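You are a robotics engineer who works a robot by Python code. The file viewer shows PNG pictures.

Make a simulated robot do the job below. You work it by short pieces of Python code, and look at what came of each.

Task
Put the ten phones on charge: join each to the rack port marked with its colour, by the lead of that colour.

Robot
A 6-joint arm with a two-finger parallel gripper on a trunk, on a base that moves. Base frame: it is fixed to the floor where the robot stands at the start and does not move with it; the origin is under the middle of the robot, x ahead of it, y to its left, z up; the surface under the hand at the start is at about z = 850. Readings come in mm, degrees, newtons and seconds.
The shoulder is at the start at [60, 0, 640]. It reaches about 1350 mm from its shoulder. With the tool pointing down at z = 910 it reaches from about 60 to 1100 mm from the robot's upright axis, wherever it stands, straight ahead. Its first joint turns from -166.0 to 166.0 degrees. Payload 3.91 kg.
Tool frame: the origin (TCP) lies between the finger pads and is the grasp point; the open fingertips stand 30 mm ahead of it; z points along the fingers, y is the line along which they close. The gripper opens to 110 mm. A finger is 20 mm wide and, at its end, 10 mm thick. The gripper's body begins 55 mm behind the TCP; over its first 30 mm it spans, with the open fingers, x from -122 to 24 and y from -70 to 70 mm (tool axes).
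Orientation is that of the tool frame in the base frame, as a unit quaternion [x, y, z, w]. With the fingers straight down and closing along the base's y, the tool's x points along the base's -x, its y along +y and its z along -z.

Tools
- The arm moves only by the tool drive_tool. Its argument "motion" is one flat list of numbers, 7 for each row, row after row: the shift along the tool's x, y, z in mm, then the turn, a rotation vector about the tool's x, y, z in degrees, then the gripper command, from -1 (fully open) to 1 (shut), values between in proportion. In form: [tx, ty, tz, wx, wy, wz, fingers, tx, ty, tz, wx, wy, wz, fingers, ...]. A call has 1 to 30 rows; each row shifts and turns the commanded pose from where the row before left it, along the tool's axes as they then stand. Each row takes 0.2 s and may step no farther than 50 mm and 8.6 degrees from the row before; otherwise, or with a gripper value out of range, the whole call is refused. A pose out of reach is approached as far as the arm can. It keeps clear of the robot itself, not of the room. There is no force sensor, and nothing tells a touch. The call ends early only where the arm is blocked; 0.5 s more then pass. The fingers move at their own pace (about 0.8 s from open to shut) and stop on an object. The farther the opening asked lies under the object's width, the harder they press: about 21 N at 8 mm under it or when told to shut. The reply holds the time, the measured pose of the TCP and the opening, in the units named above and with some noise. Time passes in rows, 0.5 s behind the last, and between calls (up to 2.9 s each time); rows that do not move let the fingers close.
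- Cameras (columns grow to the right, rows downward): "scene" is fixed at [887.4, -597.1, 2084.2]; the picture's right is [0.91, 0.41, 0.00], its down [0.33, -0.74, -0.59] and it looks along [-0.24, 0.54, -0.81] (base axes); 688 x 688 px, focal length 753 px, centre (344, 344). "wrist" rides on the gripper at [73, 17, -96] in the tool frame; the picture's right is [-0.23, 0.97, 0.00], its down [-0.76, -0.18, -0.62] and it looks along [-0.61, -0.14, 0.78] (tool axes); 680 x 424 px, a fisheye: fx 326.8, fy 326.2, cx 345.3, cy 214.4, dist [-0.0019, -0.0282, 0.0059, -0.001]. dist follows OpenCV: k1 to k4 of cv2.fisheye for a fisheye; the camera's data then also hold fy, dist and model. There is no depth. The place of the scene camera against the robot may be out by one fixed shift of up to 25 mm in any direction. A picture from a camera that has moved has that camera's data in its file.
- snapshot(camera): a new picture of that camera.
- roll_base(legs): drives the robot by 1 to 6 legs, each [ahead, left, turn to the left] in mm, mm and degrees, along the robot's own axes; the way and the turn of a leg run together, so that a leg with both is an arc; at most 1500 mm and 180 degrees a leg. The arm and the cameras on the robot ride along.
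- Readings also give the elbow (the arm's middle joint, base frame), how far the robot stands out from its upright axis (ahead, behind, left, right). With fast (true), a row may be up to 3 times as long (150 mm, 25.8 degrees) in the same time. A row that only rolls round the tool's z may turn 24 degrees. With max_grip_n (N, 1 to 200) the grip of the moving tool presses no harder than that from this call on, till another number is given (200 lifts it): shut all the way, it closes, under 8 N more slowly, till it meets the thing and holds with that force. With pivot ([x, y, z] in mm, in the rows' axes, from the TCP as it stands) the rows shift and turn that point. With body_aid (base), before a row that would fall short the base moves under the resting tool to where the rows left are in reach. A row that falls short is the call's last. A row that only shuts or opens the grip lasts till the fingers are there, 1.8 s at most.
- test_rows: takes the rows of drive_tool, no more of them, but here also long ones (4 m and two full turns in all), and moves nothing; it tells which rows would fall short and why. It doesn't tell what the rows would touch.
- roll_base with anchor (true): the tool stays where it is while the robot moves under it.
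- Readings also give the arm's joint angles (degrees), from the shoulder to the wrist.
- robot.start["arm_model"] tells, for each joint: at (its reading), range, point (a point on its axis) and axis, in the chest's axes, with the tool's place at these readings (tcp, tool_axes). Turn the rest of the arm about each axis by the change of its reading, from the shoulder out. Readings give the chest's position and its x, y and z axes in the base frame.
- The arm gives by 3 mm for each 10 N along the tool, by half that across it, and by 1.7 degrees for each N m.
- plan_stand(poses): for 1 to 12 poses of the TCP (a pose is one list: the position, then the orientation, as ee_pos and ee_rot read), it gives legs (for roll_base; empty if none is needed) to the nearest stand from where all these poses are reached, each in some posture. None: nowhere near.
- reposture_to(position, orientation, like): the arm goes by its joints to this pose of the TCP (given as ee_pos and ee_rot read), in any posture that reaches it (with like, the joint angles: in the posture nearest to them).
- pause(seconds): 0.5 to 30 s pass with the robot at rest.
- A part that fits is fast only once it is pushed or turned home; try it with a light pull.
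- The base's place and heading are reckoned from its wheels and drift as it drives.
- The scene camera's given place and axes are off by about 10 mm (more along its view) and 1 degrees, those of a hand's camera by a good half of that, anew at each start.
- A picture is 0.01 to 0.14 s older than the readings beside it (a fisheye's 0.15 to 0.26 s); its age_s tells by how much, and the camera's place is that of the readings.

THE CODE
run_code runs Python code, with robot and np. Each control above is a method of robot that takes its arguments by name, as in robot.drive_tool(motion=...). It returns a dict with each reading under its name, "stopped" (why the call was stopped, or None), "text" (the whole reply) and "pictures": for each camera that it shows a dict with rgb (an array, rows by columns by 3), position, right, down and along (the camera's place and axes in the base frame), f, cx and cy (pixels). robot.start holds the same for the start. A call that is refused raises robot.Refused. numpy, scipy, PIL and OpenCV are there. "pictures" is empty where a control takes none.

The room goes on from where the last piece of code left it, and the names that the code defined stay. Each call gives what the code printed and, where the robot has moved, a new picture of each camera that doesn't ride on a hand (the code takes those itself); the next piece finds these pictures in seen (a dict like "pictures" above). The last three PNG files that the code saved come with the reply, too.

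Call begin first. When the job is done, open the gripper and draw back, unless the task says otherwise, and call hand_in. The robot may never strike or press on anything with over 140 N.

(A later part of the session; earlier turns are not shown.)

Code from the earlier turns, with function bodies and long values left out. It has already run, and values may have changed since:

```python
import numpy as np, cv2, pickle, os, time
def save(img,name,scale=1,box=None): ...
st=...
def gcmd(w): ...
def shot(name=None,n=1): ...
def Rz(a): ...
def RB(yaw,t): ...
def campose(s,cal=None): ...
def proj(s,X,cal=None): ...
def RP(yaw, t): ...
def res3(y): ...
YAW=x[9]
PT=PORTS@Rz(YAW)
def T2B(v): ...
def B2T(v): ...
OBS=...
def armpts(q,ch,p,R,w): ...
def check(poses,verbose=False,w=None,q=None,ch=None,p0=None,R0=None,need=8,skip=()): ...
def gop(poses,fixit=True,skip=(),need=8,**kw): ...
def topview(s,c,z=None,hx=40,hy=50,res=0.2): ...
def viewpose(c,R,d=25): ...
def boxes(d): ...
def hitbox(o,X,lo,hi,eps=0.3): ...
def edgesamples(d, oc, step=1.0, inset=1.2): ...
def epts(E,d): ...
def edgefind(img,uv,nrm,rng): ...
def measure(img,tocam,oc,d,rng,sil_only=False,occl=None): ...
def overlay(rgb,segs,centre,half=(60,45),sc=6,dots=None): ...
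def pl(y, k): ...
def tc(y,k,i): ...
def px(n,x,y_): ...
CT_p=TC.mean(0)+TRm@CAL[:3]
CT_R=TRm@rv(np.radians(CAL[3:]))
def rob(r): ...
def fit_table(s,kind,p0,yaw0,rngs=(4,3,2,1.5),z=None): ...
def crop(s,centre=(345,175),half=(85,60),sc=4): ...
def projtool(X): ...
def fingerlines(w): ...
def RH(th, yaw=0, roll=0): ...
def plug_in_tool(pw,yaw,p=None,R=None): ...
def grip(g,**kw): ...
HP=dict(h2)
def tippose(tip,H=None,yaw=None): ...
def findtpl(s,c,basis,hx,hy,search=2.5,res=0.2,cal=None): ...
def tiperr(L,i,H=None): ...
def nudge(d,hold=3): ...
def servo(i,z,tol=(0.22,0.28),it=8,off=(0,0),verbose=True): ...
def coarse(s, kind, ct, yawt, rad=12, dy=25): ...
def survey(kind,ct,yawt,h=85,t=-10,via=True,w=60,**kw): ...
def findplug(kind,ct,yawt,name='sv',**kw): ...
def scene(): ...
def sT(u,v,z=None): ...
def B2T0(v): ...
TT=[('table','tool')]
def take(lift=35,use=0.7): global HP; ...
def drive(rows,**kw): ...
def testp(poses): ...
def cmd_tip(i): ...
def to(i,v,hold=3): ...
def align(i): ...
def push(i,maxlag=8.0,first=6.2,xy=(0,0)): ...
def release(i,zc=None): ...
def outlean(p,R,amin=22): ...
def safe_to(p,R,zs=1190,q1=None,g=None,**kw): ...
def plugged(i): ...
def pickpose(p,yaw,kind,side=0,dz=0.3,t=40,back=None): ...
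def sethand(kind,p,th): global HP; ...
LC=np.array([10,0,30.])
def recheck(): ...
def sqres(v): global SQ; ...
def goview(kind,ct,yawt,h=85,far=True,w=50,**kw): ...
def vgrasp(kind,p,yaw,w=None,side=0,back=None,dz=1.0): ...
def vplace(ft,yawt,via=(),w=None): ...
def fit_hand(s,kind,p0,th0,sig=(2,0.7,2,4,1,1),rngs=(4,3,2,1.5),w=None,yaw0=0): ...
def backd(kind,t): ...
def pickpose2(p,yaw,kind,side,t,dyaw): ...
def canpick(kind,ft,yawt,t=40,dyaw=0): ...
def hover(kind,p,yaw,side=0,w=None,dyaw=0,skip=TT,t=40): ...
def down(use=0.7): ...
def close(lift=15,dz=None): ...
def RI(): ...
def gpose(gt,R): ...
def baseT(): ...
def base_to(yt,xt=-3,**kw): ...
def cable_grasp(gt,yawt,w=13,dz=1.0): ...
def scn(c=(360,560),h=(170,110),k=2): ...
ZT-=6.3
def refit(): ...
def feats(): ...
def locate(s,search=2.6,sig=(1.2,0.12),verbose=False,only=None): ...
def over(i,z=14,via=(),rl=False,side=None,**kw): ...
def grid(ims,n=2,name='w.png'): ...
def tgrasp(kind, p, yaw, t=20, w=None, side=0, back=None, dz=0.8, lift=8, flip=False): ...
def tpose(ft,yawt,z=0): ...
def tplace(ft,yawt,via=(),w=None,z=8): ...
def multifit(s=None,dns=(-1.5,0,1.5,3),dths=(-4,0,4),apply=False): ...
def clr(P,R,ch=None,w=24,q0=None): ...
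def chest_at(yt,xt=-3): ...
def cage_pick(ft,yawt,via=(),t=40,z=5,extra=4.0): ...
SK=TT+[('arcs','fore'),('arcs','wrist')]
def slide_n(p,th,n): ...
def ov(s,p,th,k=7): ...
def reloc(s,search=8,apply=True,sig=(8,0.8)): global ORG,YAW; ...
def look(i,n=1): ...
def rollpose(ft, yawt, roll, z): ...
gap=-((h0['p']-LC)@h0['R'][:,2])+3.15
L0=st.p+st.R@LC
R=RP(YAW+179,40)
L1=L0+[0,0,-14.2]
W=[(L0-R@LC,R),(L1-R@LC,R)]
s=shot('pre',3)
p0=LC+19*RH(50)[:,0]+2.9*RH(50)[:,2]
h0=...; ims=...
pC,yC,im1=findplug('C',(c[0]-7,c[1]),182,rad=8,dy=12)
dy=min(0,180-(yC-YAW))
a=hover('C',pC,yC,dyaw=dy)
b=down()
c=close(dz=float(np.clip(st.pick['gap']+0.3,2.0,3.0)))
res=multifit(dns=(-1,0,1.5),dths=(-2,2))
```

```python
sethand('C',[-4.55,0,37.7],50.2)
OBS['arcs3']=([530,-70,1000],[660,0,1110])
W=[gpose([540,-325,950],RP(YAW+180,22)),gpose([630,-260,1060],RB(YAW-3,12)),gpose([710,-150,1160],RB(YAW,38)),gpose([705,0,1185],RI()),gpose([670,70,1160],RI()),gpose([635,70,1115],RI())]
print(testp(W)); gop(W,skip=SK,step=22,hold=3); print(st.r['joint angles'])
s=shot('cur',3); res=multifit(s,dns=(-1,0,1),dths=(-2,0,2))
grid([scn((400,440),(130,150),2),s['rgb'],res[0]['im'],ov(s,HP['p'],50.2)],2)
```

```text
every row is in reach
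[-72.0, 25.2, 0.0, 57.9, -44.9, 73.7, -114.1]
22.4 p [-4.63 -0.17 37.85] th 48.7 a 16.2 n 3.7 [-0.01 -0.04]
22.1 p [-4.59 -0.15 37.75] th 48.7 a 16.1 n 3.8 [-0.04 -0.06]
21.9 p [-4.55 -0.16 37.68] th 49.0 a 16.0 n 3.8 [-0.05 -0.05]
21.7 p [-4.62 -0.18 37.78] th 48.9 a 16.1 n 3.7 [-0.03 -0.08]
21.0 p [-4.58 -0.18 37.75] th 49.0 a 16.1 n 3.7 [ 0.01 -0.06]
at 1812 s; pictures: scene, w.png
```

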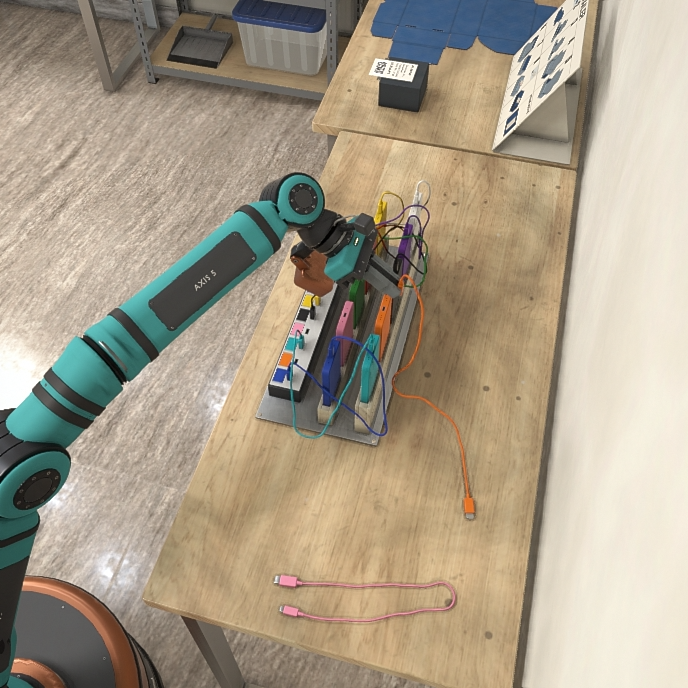

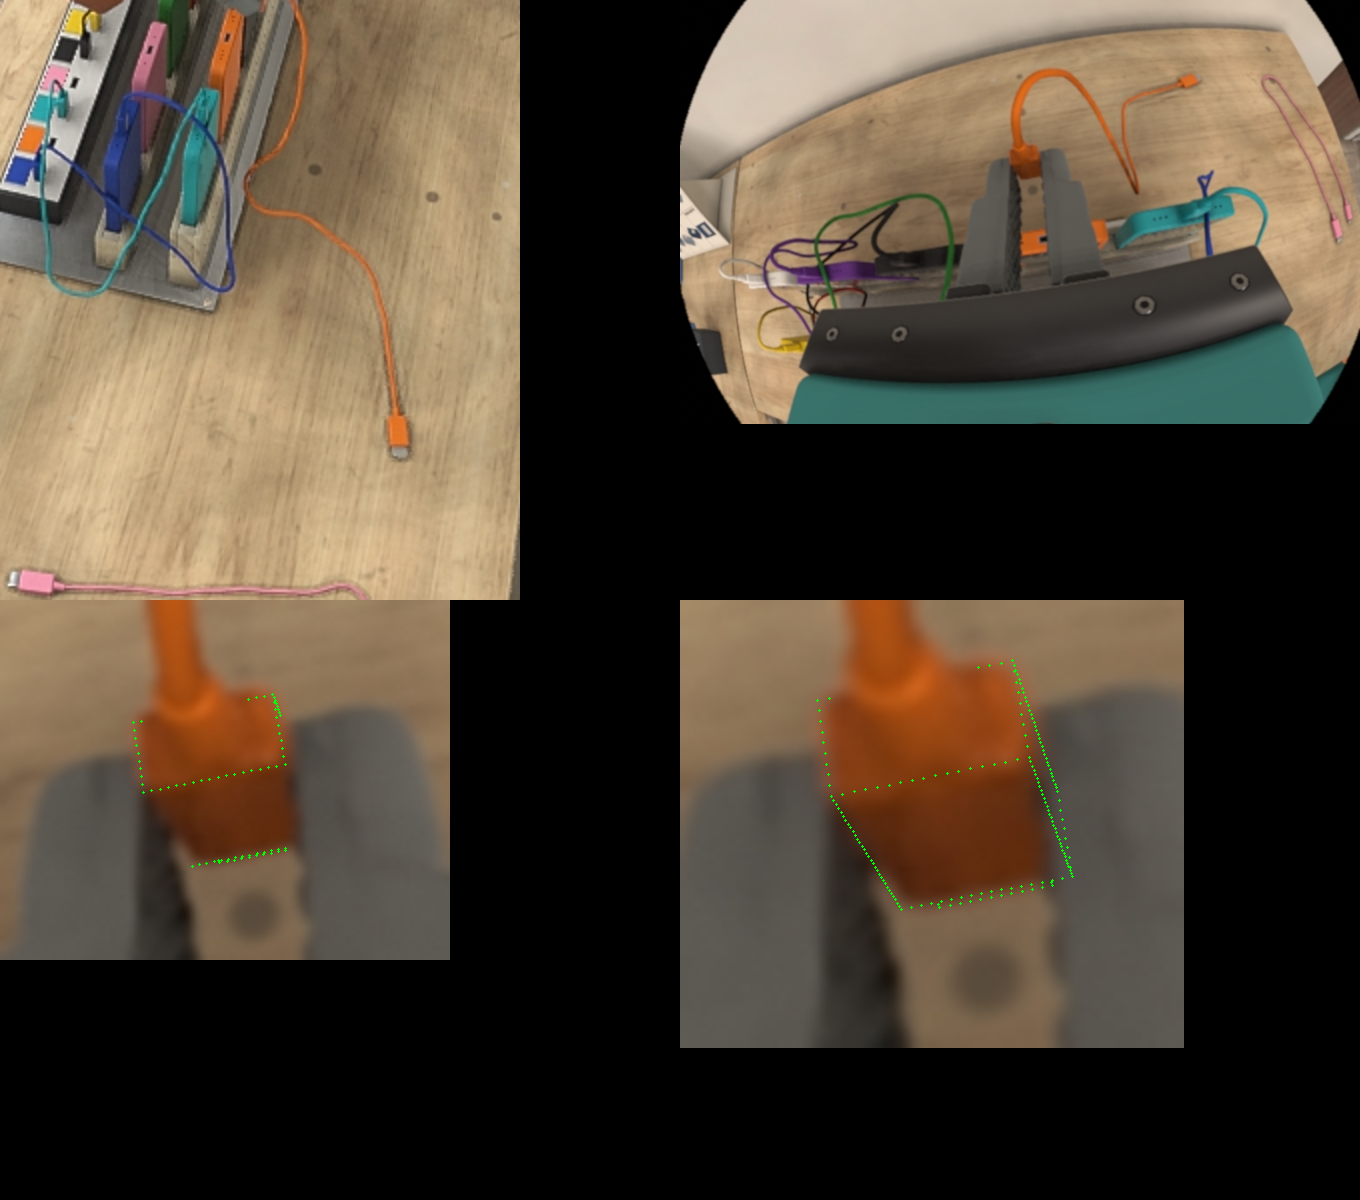

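```python
sethand('C',[-4.58,0,37.75],49.8); st.own=16
gop([tippose(T2B(PT[16]+[0,0,28]))],step=15,hold=3)
L=locate(shot('cur',2),verbose=True); print(L['n'],L['bad'],tiperr(L,16))
gop([tippose(T2B(PT[16]+[0,0,12]))],step=15,hold=3)
s=shot('cur',2); L=locate(s,verbose=True); print(L['n'],L['bad'],tiperr(L,16)); save(s['rgb'],'a.png')
```

```text
[-0.37 -1.34  0.22 -0.04  0.01 -0.02] {'dots15+1': [0.01, 0.02]}
1 0 (array([ 0.55, -2.14, 28.4 ]), array([0.36, 0.36, 1.12]))
NOT OK margin 43.7 ikerr 0.0 jump 2.3 q end [ -73.   23.   65.  -46.   71. -110.] j7 -110.0 -110.0 {('far', 'tool'): 18.8, ('arcs3', 'tool'): 7.0}
Traceback (most recent call last):
  File "code216", line 4, in <module>
    gop([tippose(T2B(PT[16]+[0,0,12]))],step=15,hold=3)
    ~~~^^^^^^^^^^^^^^^^^^^^^^^^^^^^^^^^^^^^^^^^^^^^^^^^
RuntimeError: path not ok
at 1814 s; pictures: scene
```

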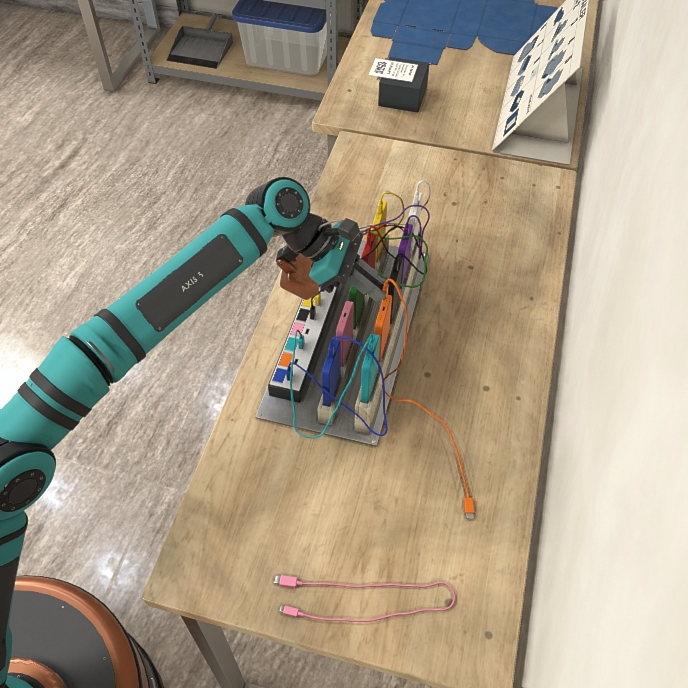

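```python
A3=OBS.pop('arcs3')
gop([tippose(T2B(PT[16]+[0,2,12]))],step=15,hold=3,skip=[('arcs','tool')])
s=shot('cur',3); L=locate(s,verbose=True); print(L['n'],L['bad'],tiperr(L,16))
F=[f for f in feats() if f[0][:3] in('dot','por')]; uv=np.array([proj(s,T2B(f[1]))[0] for f in F])
save(overlay(s['rgb'],[(uv,(0,255,0))],(380,190),(220,90),3),'a.png')
```

```text
[ 1.2  -0.41  0.76 -0.01 -0.04 -0.02] {'dots15+1': [0.02, 0.01], 'dot216-1': [-0.04, -0.01]}
2 0 (array([-0.67,  0.21, 12.22]), array([0.21, 0.13, 0.55]))
at 1816 s; pictures: scene, a.png
```

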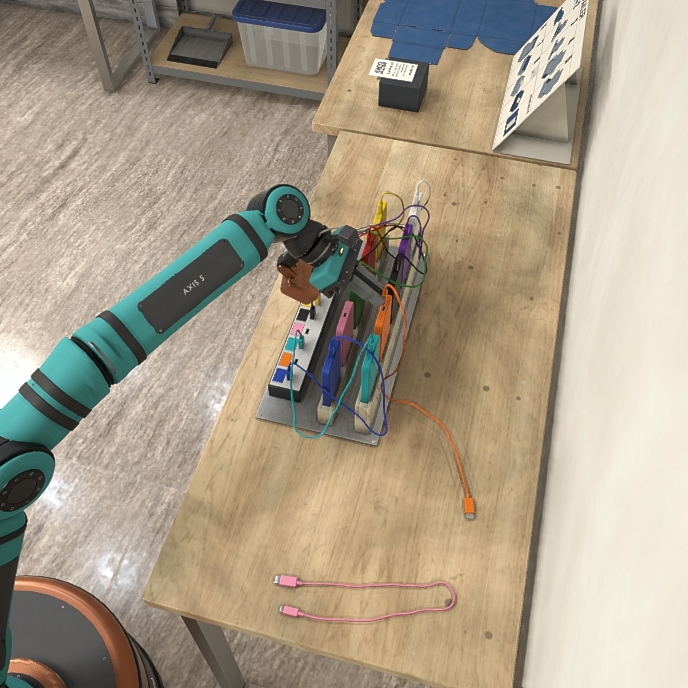

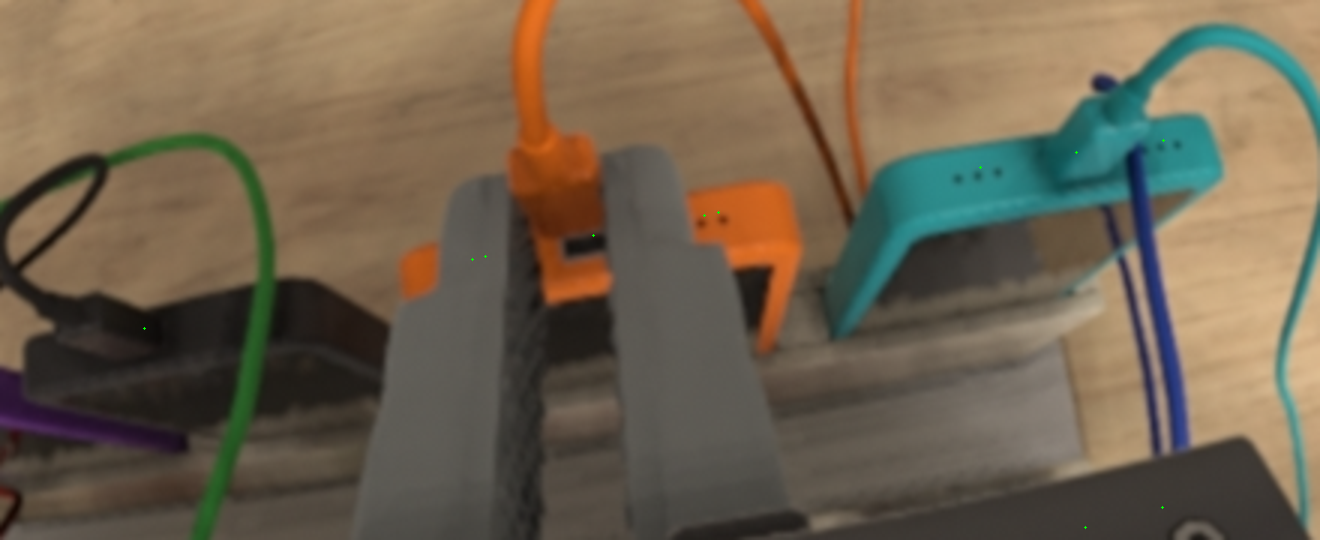

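```python
def look(i,n=1):
    s=shot('cur',n); L=locate(s)
    if L is None or L['n']<2:
        s=shot('cur',3); L=locate(s)
        if L is None: L=locate(s,search=6,sig=(4,0.12))
    e,sd=tiperr(L,i); st.L=L; st.s=s
    return e,sd
o,Rc=campose(s); c=B2T(L['p']); pr=o-Rc@CT_R.T@CT_p; ORG=pr-Rz(YAW)@c; ORG[2]=0
a=align(16); print(st.L['names']); save(a,'a.png')
```

```text
aligned [-0.68 -0.57  2.12] sd [0.4  0.41 1.09] marks 1 0 scatter [0.36 0.34 0.37] rot [ 0.05  0.47 -0.14]
['dots15+1']
at 1820 s; pictures: scene, a.png
```

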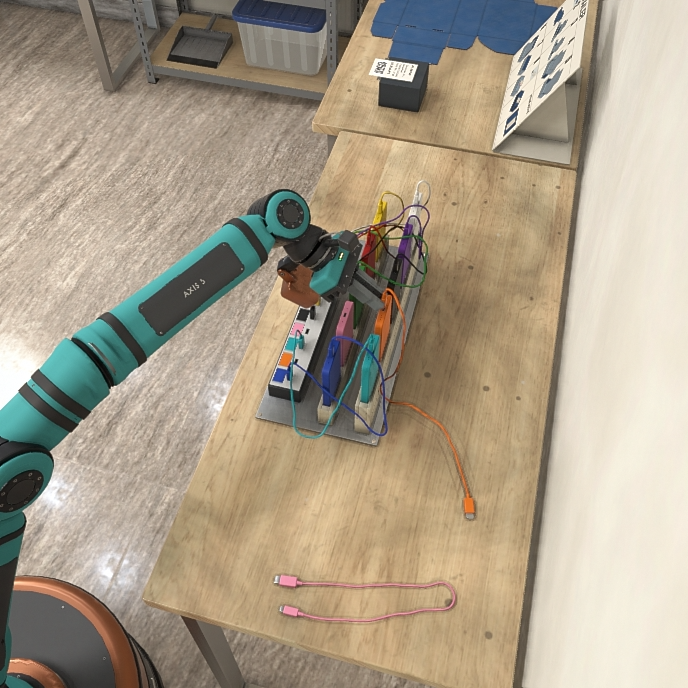

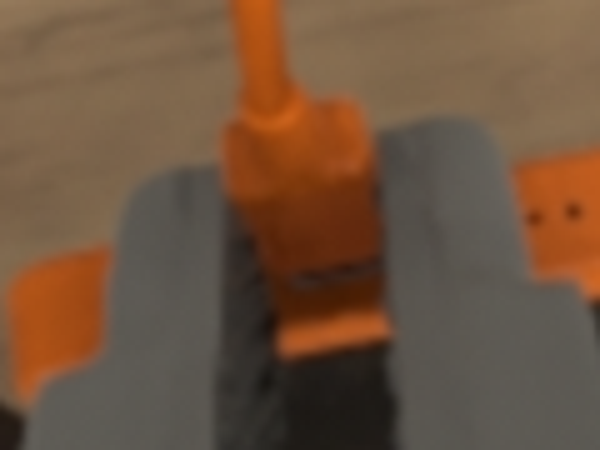

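```python
feats0=feats
def feats():
    F=feats0(); i=getattr(st,'own',-1)
    if i>=10:
        F=[f for f in F if f[0][:4]!='dot2']
        for sg in(-1,1): F.append(('dot2%d%+d'%(i,sg),PT[i]+[0,sg*24,-0.3],[[(0,0,1.1,1.1)]],2.0,2.0,0.6,0.2))
    return F
for k in range(2):
    L=locate(shot('cur',3),verbose=True); print(L['n'],L['bad'],tiperr(L,16),cmd_tip(16)+st.off)
```

```text
[-0.13  1.02 -0.63  0.03  0.01  0.02] {'dots15+1': [-0.01, -0.02], 'dot216-1': [0.01, 0.01]}
2 0 (array([-0.63, -0.66,  1.9 ]), array([0.2 , 0.13, 0.51])) [-0.17 -0.14  2.18]
[-0.13  1.02 -0.63  0.03  0.01  0.02] {'dots15+1': [-0.01, -0.02], 'dot216-1': [0.01, 0.01]}
2 0 (array([-0.63, -0.66,  1.9 ]), array([0.2 , 0.13, 0.51])) [-0.17 -0.14  2.18]
at 1820 s; pictures: none, as the robot has not moved
```

```python
ok=push(16,xy=(0.2,0.2)); ims=[crop(st.s,(345,170),(60,45),5)]
if ok: ims+=release(16); plugged(16)
OBS['arcs3']=([530,-70,1000],[660,100,1110])
grid(ims,2)
```

```text
seated 0.8:(0.3 0.2 -0.7) -0.7:(0.0 -0.0 -1.0) -2.2:(0.2 -0.0 -1.9) -3.7:(0.1 0.2 -2.3) -5.2:(0.2 0.3 -3.4) -7.2:(0.2 0.3 -3.7) -9.2:(-0.0 0.1 -4.3) -11.2:(0.3 -0.1 -7.6) -13.2:(0.2 -0.1 -7.7) -15.2:(-0.5 0.1 -6.9)
at 1832 s; pictures: scene, w.png
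```

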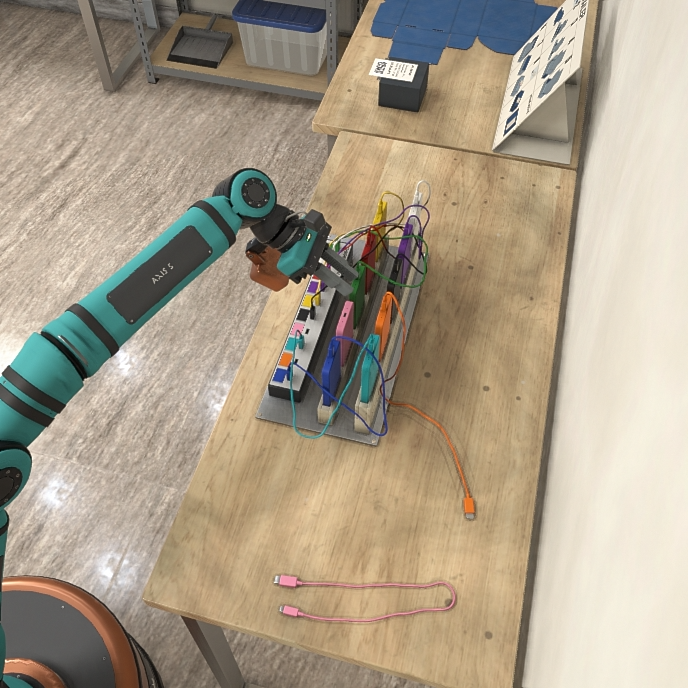

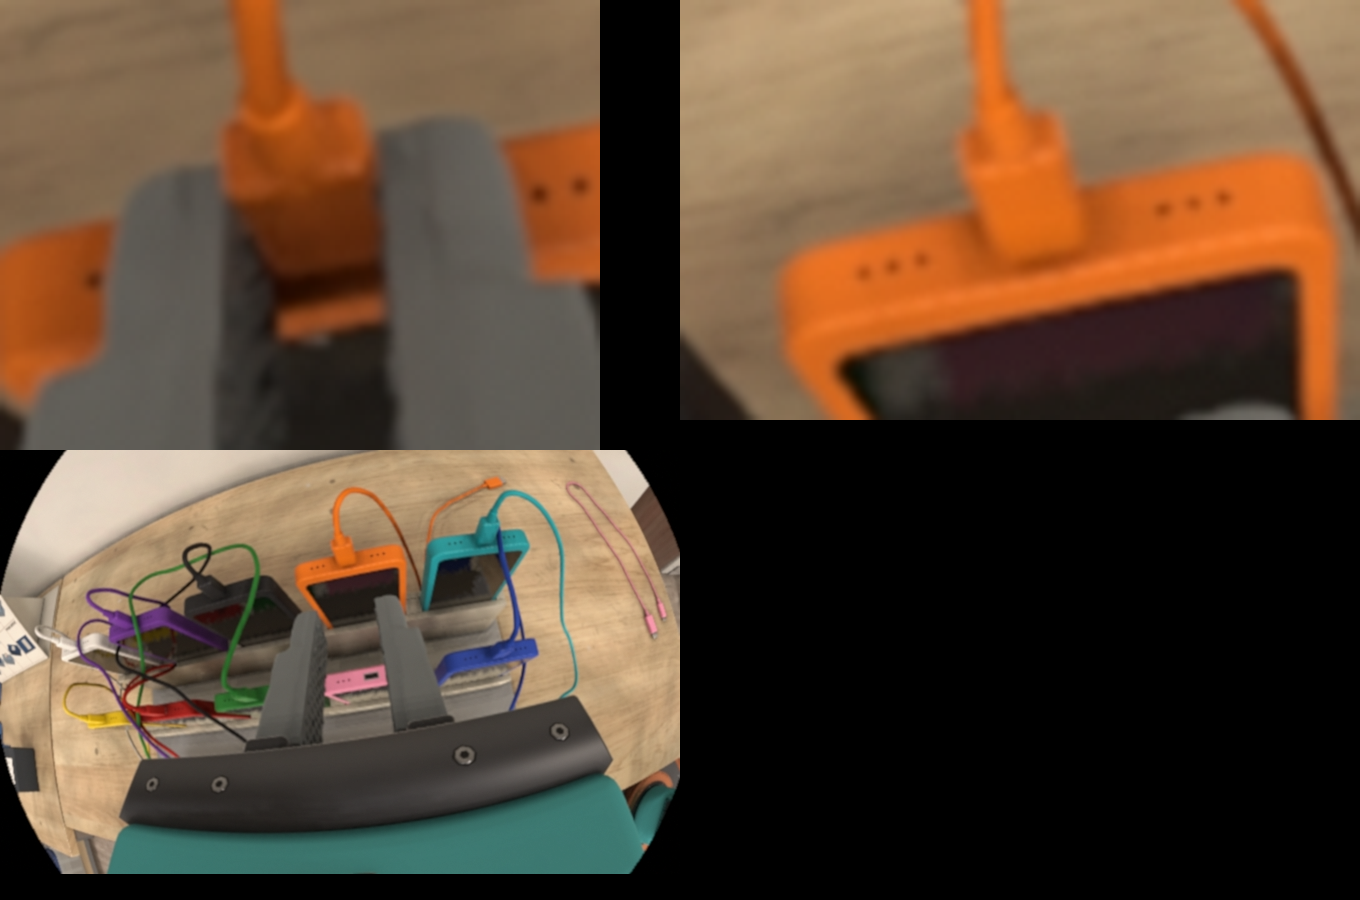

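```python
c=sT(290,610)
gop([(st.p+[0,0,70],RB(YAW,42)),(T2B([560,-200,1220]),RB(YAW-8,18)),(T2B([572,-400,1060]),RP(YAW+172,0)),(T2B([c[0]-8,c[1],ZT+85]),RP(YAW+172,0))],g=gcmd(50),hold=3,skip=TT); print(st.r['joint angles'])
pC,yC,im1=findplug('C',c[:2],175,rad=10,dy=16)
for t in(40,36):
  for dy in(0,-8):
    P,R=pickpose2(pC,yC,'C',0,t,dy); print(t,dy,clr(P,R)[:2],testp([(P+[0,0,35],RP(yC+dy,t-5)),(P+[0,0,15],R),(P,R)])[:60])
grid([im1,st.shots['sv']['rgb']],2)
```

```text
NOT OK margin 19.6 ikerr 0.0 jump 4.4 q end [ -36.   -2.  106.    0.   75. -146.] j7 -146.0 -111.0 {('arcs3', 'tool'): -0.2}
Traceback (most recent call last):
  File "code221", line 2, in <module>
    gop([(st.p+[0,0,70],RB(YAW,42)),(T2B([560,-200,1220]),RB(YAW-8,18)),(T2B([572,-400,1060]),RP(YAW+172,0)),(T2B([c[0]-8,c[1],ZT+85]),RP(YAW+172,0))],g=gcmd(50),hold=3,skip=TT); print(st.r['joint angles'])
    ~~~^^^^^^^^^^^^^^^^^^^^^^^^^^^^^^^^^^^^^^^^^^^^^^^^^^^^^^^^^^^^^^^^^^^^^^^^^^^^^^^^^^^^^^^^^^^^^^^^^^^^^^^^^^^^^^^^^^^^^^^^^^^^^^^^^^^^^^^^^^^^^^^^^^^^^^^^^^^^^^^^^^^^^^^^^^
RuntimeError: path not ok
at 1832 s; pictures: none, as the robot has not moved
```

```python
gop([(st.p+Rz(YAW)@[-10,0,80],RB(YAW,42))],skip=[('arcs3','tool')],g=gcmd(50))
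gop([(T2B([560,-200,1220]),RB(YAW-8,18)),(T2B([572,-400,1060]),RP(YAW+172,0)),(T2B([c[0]-8,c[1],ZT+85]),RP(YAW+172,0))],g=gcmd(50),hold=3,skip=TT); print(st.r['joint angles'])
pC,yC,im1=findplug('C',c[:2],175,rad=10,dy=16)
for t in(40,36):
  for dy in(0,-8):
    P,R=pickpose2(pC,yC,'C',0,t,dy); print(t,dy,clr(P,R)[:2],testp([(P+[0,0,35],RP(yC+dy,t-5)),(P+[0,0,15],R),(P,R)])[:60])
grid([im1,st.shots['sv']['rgb']],2)
```

```text
[-36.6, -1.6, 0.0, 105.9, -0.2, 75.7, -145.6]
plug C front T [ 572.28 -413.39  853.95] yawT 179.7 coarse [ 571.44 -413.1   855.52] 179 111
40 0 (array([ -30.82,   14.49,   97.93,   13.81,  105.22, -159.87]), (('table', np.str_('cam')), 33.3)) would fall short: row 2, 3 (row 2: the arm would meet the ro
40 -8 (array([ -29.34,   13.73,   98.97,   17.76,  103.31, -153.97]), (('table', np.str_('cam')), 33.3)) every row is in reach
36 0 (array([ -31.19,   13.15,   98.71,   12.63,  101.94, -159.73]), (('table', np.str_('cam')), 42.2)) every row is in reach
36 -8 (array([ -29.83,   12.44,   99.66,   16.27,  100.17, -153.72]), (('table', np.str_('cam')), 42.2)) every row is in reach
at 1838 s; pictures: scene, w.png
```

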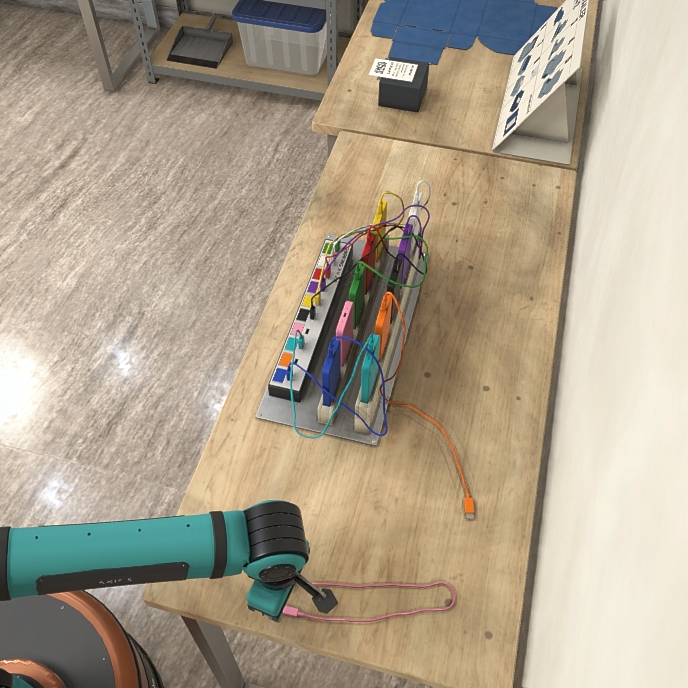

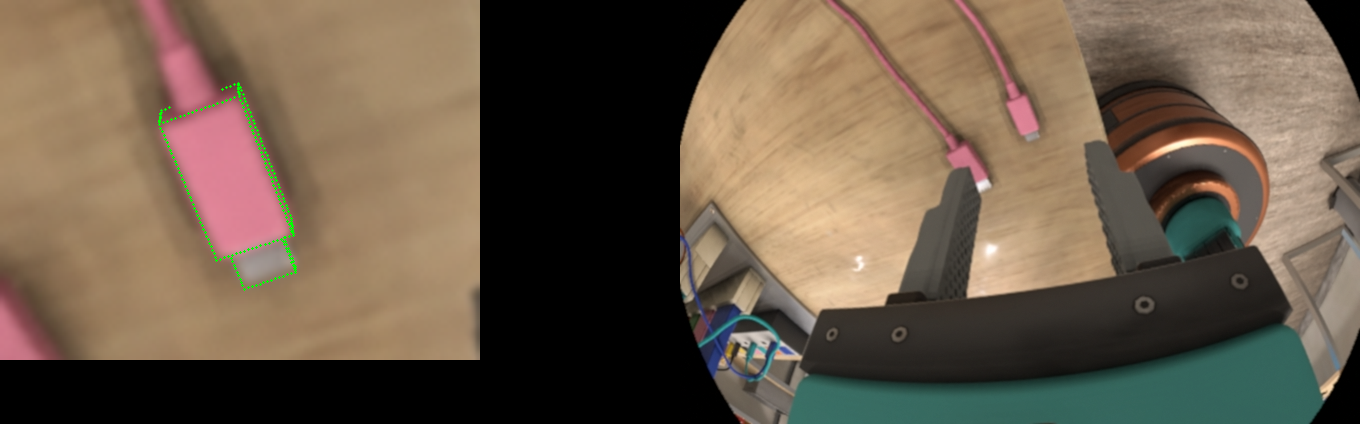

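```python
a=hover('C',pC,yC,t=36); b=down(); c=close(dz=float(np.clip(st.pick['gap']+0.3,2.0,3.0))); res=multifit(dns=(-1,0,1.5),dths=(-2,2))
grid([a,b,c,res[0]['im']],2)
```

```text
hover: plug seen off by [ 0.22 -2.27  0.43] yaw -0.4 read [-1.61 -0.8  -0.05] [-31.2, 12.3, 0.0, 98.2, 12.5, 103.3, -159.5]
before closing: gap 3.0 [ 0.01 -0.02 -0.86 -0.2   0.42  0.4 ]
opening 11.6 11.6 a 16.7 in hand [-0.13 -0.05 -0.94 -2.5   0.01  0.01]
20.8 p [-4.94 -0.05 38.16] th 51.2 a 16.8 n 3.0 [-0.08 -0.03]
20.7 p [-4.83 -0.07 37.95] th 51.2 a 16.5 n 3.1 [-0.09 -0.  ]
20.4 p [-4.81 -0.05 37.83] th 51.4 a 16.5 n 3.1 [-0.08  0.03]
19.4 p [-4.72  0.13 37.73] th 48.0 a 16.1 n 4.1 [-0.14 -0.09]
17.9 p [-4.99 -0.18 37.96] th 54.5 a 16.8 n 2.2 [-0.02  0.  ]
at 1844 s; pictures: scene, w.png
```

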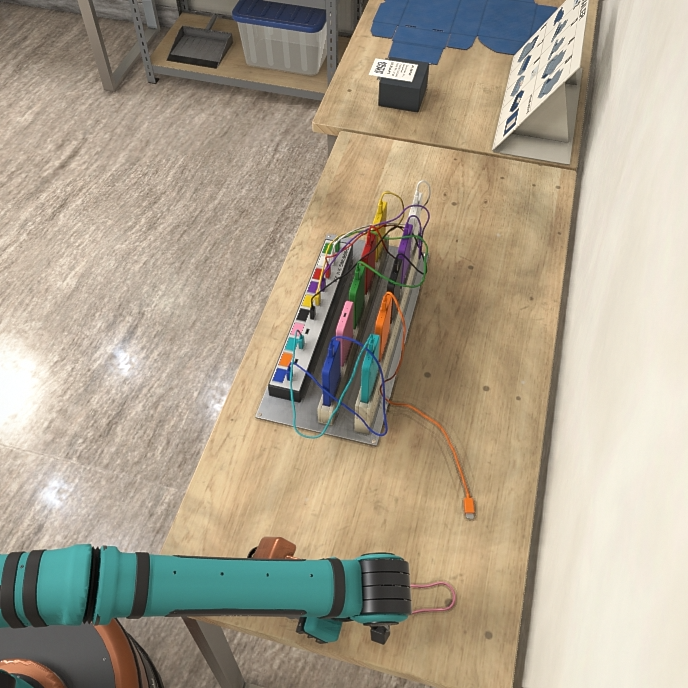

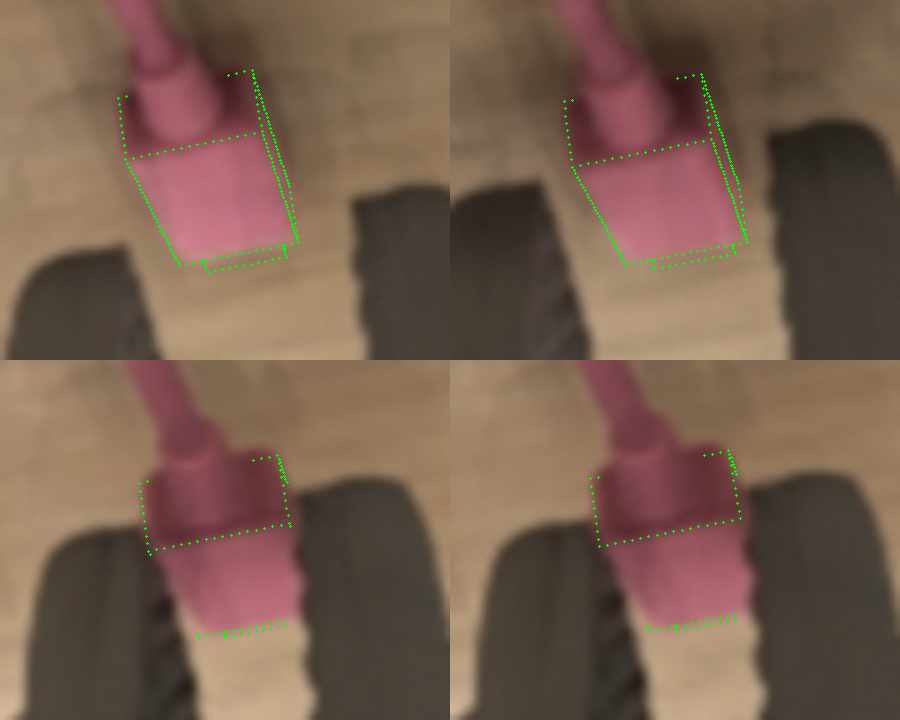

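```python
sethand('C',[-4.85,0,38.0],53.0); OBS['arcs3']=([600,-70,1000],[660,100,1115])
W=[gpose([610,-395,960],RP(YAW+180,18)),gpose([690,-280,1070],RB(YAW-3,14)),gpose([735,-120,1160],RB(YAW,40)),gpose([700,15,1190],RI()),gpose([612,26,1175],RI())]
print(testp(W)); gop(W,skip=SK,step=22,hold=2); a=scn((380,460),(130,170),2)
W=[gpose([560,45,1130],RI()),gpose([535,70,1080],RI())]
gop(W,skip=SK,step=18,hold=3); print(st.r['joint angles'])
s=shot('cur',3); st.own=11; locate(s,verbose=True)
grid([a,scn((380,460),(130,170),2),s['rgb'],ov(s,HP['p'],53)],2)
```

```text
every row is in reach
[-79.0, 19.2, 0.0, 71.3, -51.1, 72.9, -102.7]
[-0.31 -0.42  0.18  0.01  0.02 -0.07] {'dots10+1': [0.07, -0.02], 'dots12-1': [-0.02, -0.02], 'dots15+1': [0.0, -0.03], 'dots16-1': [-0.09, 0.01], 'dots16+1': [0.03, 0.05]}
at 1857 s; pictures: scene, w.png
```

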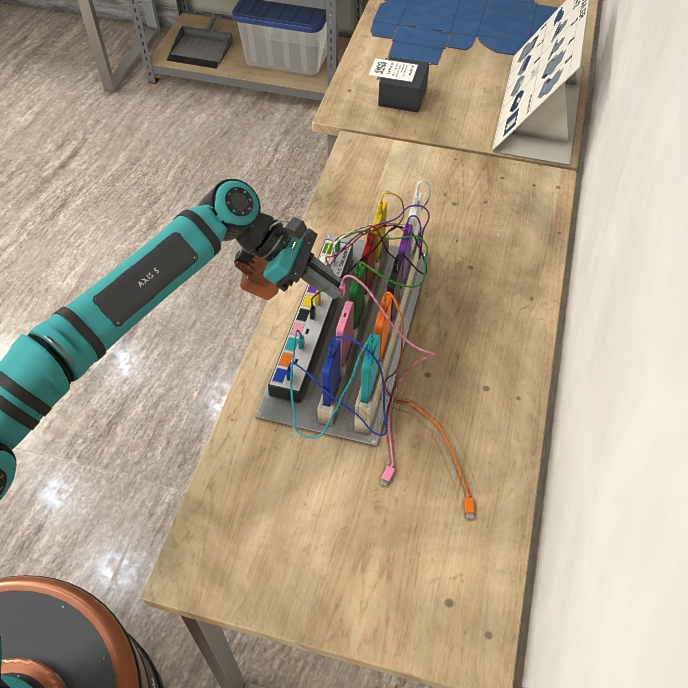

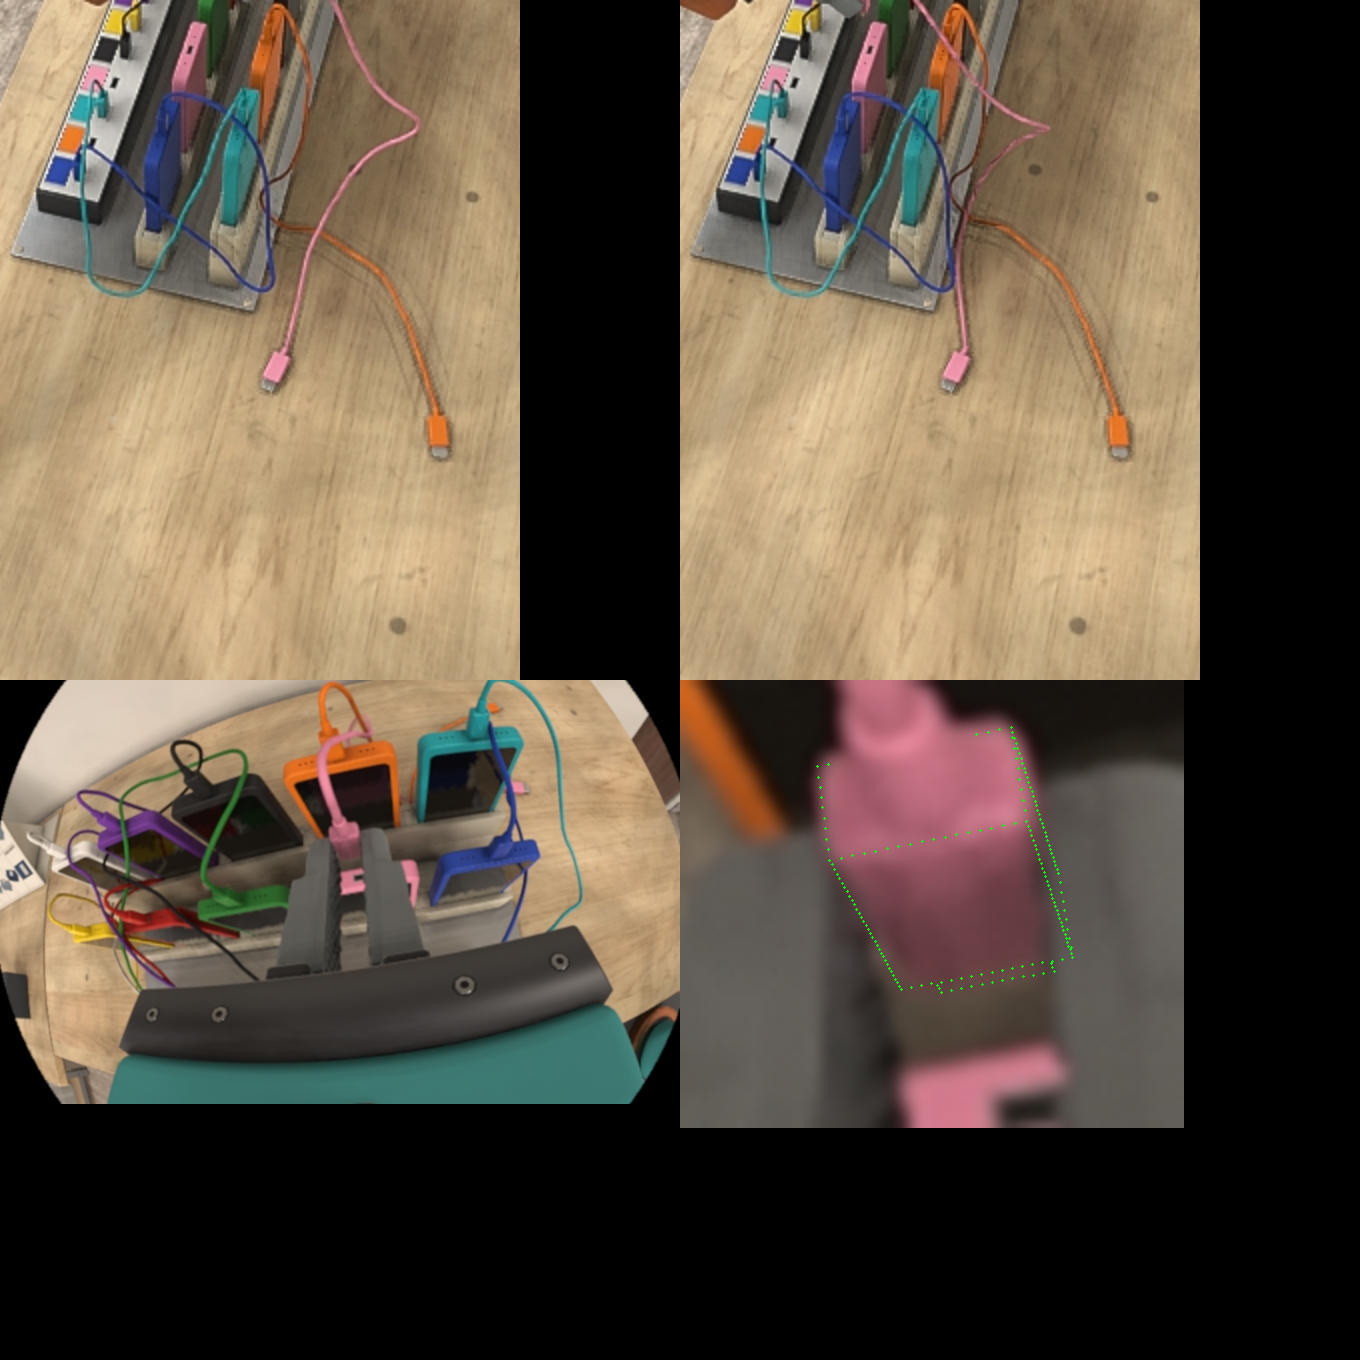

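```python
ims=over(11,skip=[('arcs','tool')]); ok=push(11); ims.append(crop(st.s,(345,170),(60,45),5))
if ok: ims+=release(11); plugged(11)
grid(ims,2)
```

```text
aligned [ 0.62 -0.26  1.95] sd [0.09 0.08 0.14] marks 4 1 scatter [0.33 0.41 0.44] rot [-0.1   0.15 -0.12]
['dots10-1', 'dots10+1', 'dots12-1', 'dots16+1']
seated 0.8:(-0.3 -0.4 1.2) -0.7:(0.6 0.1 0.3) -2.2:(0.1 0.1 -0.3) -3.7:(0.2 -0.1 -0.8) -5.2:(0.1 0.0 -1.6) -7.2:(0.2 -0.1 -2.7) -9.2:(0.0 0.2 -5.9) -11.2:(-0.1 0.1 -6.0) -13.2:(-0.2 0.1 -6.0)
at 1874 s; pictures: scene, w.png
```

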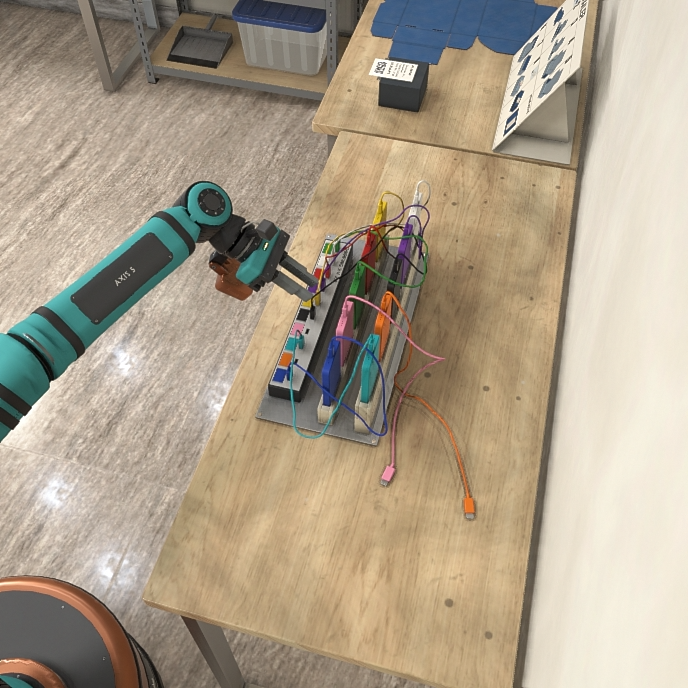

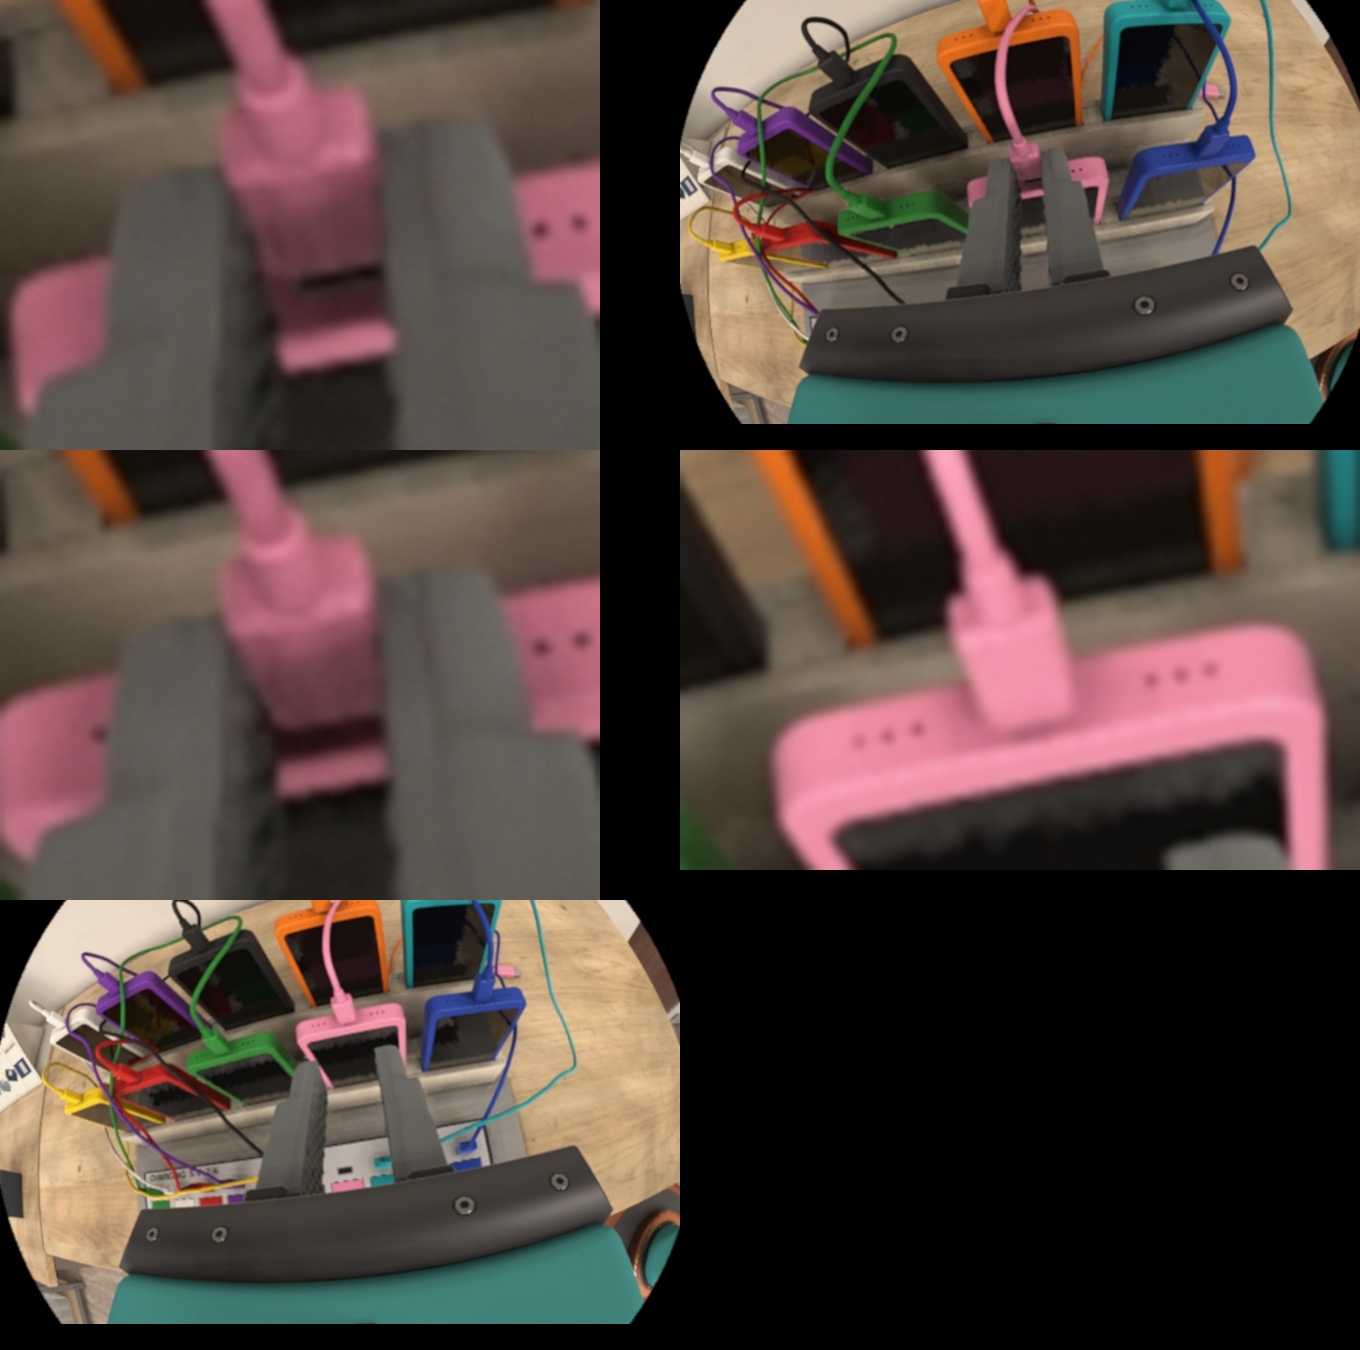

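```python
import inspect
print(OBS); print(SK,TT)
s=robot.snapshot(camera='scene')['pictures']['scene']
from PIL import Image
Image.fromarray(s['rgb']).resize((1376,1376),Image.LANCZOS).save('sc.png')
print(B2T(np.array(st.r['ee_pos'])), st.r['joints'] if 'joints' in st.r else st.r.keys())
```

```text
{'table': ([345, -455, 800], [950, 1800, 849.5]), 'wall': ([940, -2000, 0], [2000, 3000, 3000]), 'near': ([535, -59, 850], [560, 385, 1014]), 'far': ([605, -59, 850], [620, 385, 1054]), 'hold': ([525, -68, 850], [627, 395, 935]), 'rack': ([420, -35, 850], [483, 361, 892]), 'other': ([380, 830, 850], [940, 1500, 1150]), 'plug18': ([np.float64(607.3943643755047), np.float64(246.46683684002653), np.float64(1053.1640946593564)], [np.float64(617.3943643755047), np.float64(262.46683684002653), np.float64(1089.1640946593564)]), 'plug13': ([np.float64(537.3612104186943), np.float64(246.4311541041134), np.float64(1013.3026273001384)], [np.float64(547.3612104186943), np.float64(262.4311541041134), np.float64(1049.3026273001383)]), 'plug7': ([np.float64(451.39142646898557), np.float64(249.43233673090532), np.float64(891.575596271857)], [np.float64(461.39142646898557), np.float64(265.4323367309053), np.float64(927.575596271857)]), 'plug19': ([np.float64(607.3943643755047), np.float64(338.4668467877759), np.float64(1053.1640946593564)], [np.float64(617.3943643755047), np.float64(354.4668467877759), np.float64(1089.1640946593564)]), 'plug17': ([np.float64(607.3943643755047), np.float64(154.46682689227706), np.float64(1053.1640946593564)], [np.float64(617.3943643755047), np.float64(170.46682689227706), np.float64(1089.1640946593564)]), 'plug12': ([np.float64(537.3612104186942), np.float64(154.43114415636398), np.float64(1013.3026273001384)], [np.float64(547.3612104186942), np.float64(170.43114415636398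), np.float64(1049.3026273001383)]), 'plug9': ([np.float64(451.39142646898557), np.float64(325.4322601646668), np.float64(891.575596271857)], [np.float64(461.39142646898557), np.float64(341.4322601646668), np.float64(927.575596271857)]), 'plug4': ([np.float64(451.39142646898557), np.float64(135.43245158026318), np.float64(891.575596271857)], [np.float64(461.39142646898557), np.float64(151.43245158026318), np.float64(927.575596271857)]), 'plug15': ([np.float64(607.3943643755046), np.float64(-29.533193003221783), np.float64(1053.1640946593564)], [np.float64(617.3943643755046), np.float64(-13.533193003221783), np.float64(1089.1640946593564)]), 'plug14': ([np.float64(537.3612104186942), np.float64(338.4311640518628), np.float64(1013.3026273001384)], [np.float64(547.3612104186942), np.float64(354.4311640518628), np.float64(1049.3026273001383)]), 'arcs': ([530, 150, 1000], [660, 390, 1075]), 'arcs2': ([600, 150, 1000], [680, 385, 1115]), 'plug8': ([np.float64(451.3914264689856), np.float64(287.432298447786), np.float64(891.575596271857)], [np.float64(461.3914264689856), np.float64(303.432298447786), np.float64(927.575596271857)]), 'plug6': ([np.float64(451.3914264689856), np.float64(211.4323750140246), np.float64(891.575596271857)], [np.float64(461.3914264689856), np.float64(227.4323750140246), np.float64(927.575596271857)]), 'plug5': ([np.float64(451.39142646898557), np.float64(173.43241329714388), np.float64(891.575596271857)], [np.float64(461.39142646898557), np.float64(189.43241329714388), np.float64(927.575596271857)]), 'plug10': ([np.float64(537.3612104186942), np.float64(-29.568875739134835), np.float64(1013.3026273001384)], [np.float64(547.3612104186942), np.float64(-13.568875739134835), np.float64(1049.3026273001383)]), 'plug0': ([np.float64(451.3914264689856), np.float64(-16.567395287259643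), np.float64(891.575596271857)], [np.float64(461.3914264689856), np.float64(-0.5673952872596448), np.float64(927.575596271857)]), 'plug2': ([np.float64(451.3914264689856), np.float64(59.43252814650178), np.float64(891.575596271857)], [np.float64(461.3914264689856), np.float64(75.43252814650178), np.float64(927.575596271857)]), 'plug16': ([np.float64(607.3943643755047), np.float64(62.46681694452765), np.float64(1053.1640946593564)], [np.float64(617.3943643755047), np.float64(78.46681694452765), np.float64(1089.1640946593564)]), 'arcs3': ([600, -70, 1000], [660, 100, 1115]), 'plug11': ([np.float64(537.3612104186942), np.float64(62.43113420861458), np.float64(1013.3026273001384)], [np.float64(547.3612104186942), np.float64(78.43113420861458), np.float64(1049.3026273001383)])}
[('table', 'tool'), ('arcs', 'fore'), ('arcs', 'wrist')] [('table', 'tool')]
[ 460.34   72.15 1080.5 ] dict_keys(['stopped', 'text', 't', 'ee_pos', 'ee_rot', 'opening', 'joint angles', 'elbow', "joints allow a turn about the tool's z of", 'robot x, y, heading', 'stands out', 'chest position', 'chest axes', 'pictures'])
at 1874 s; pictures: sc.png
```

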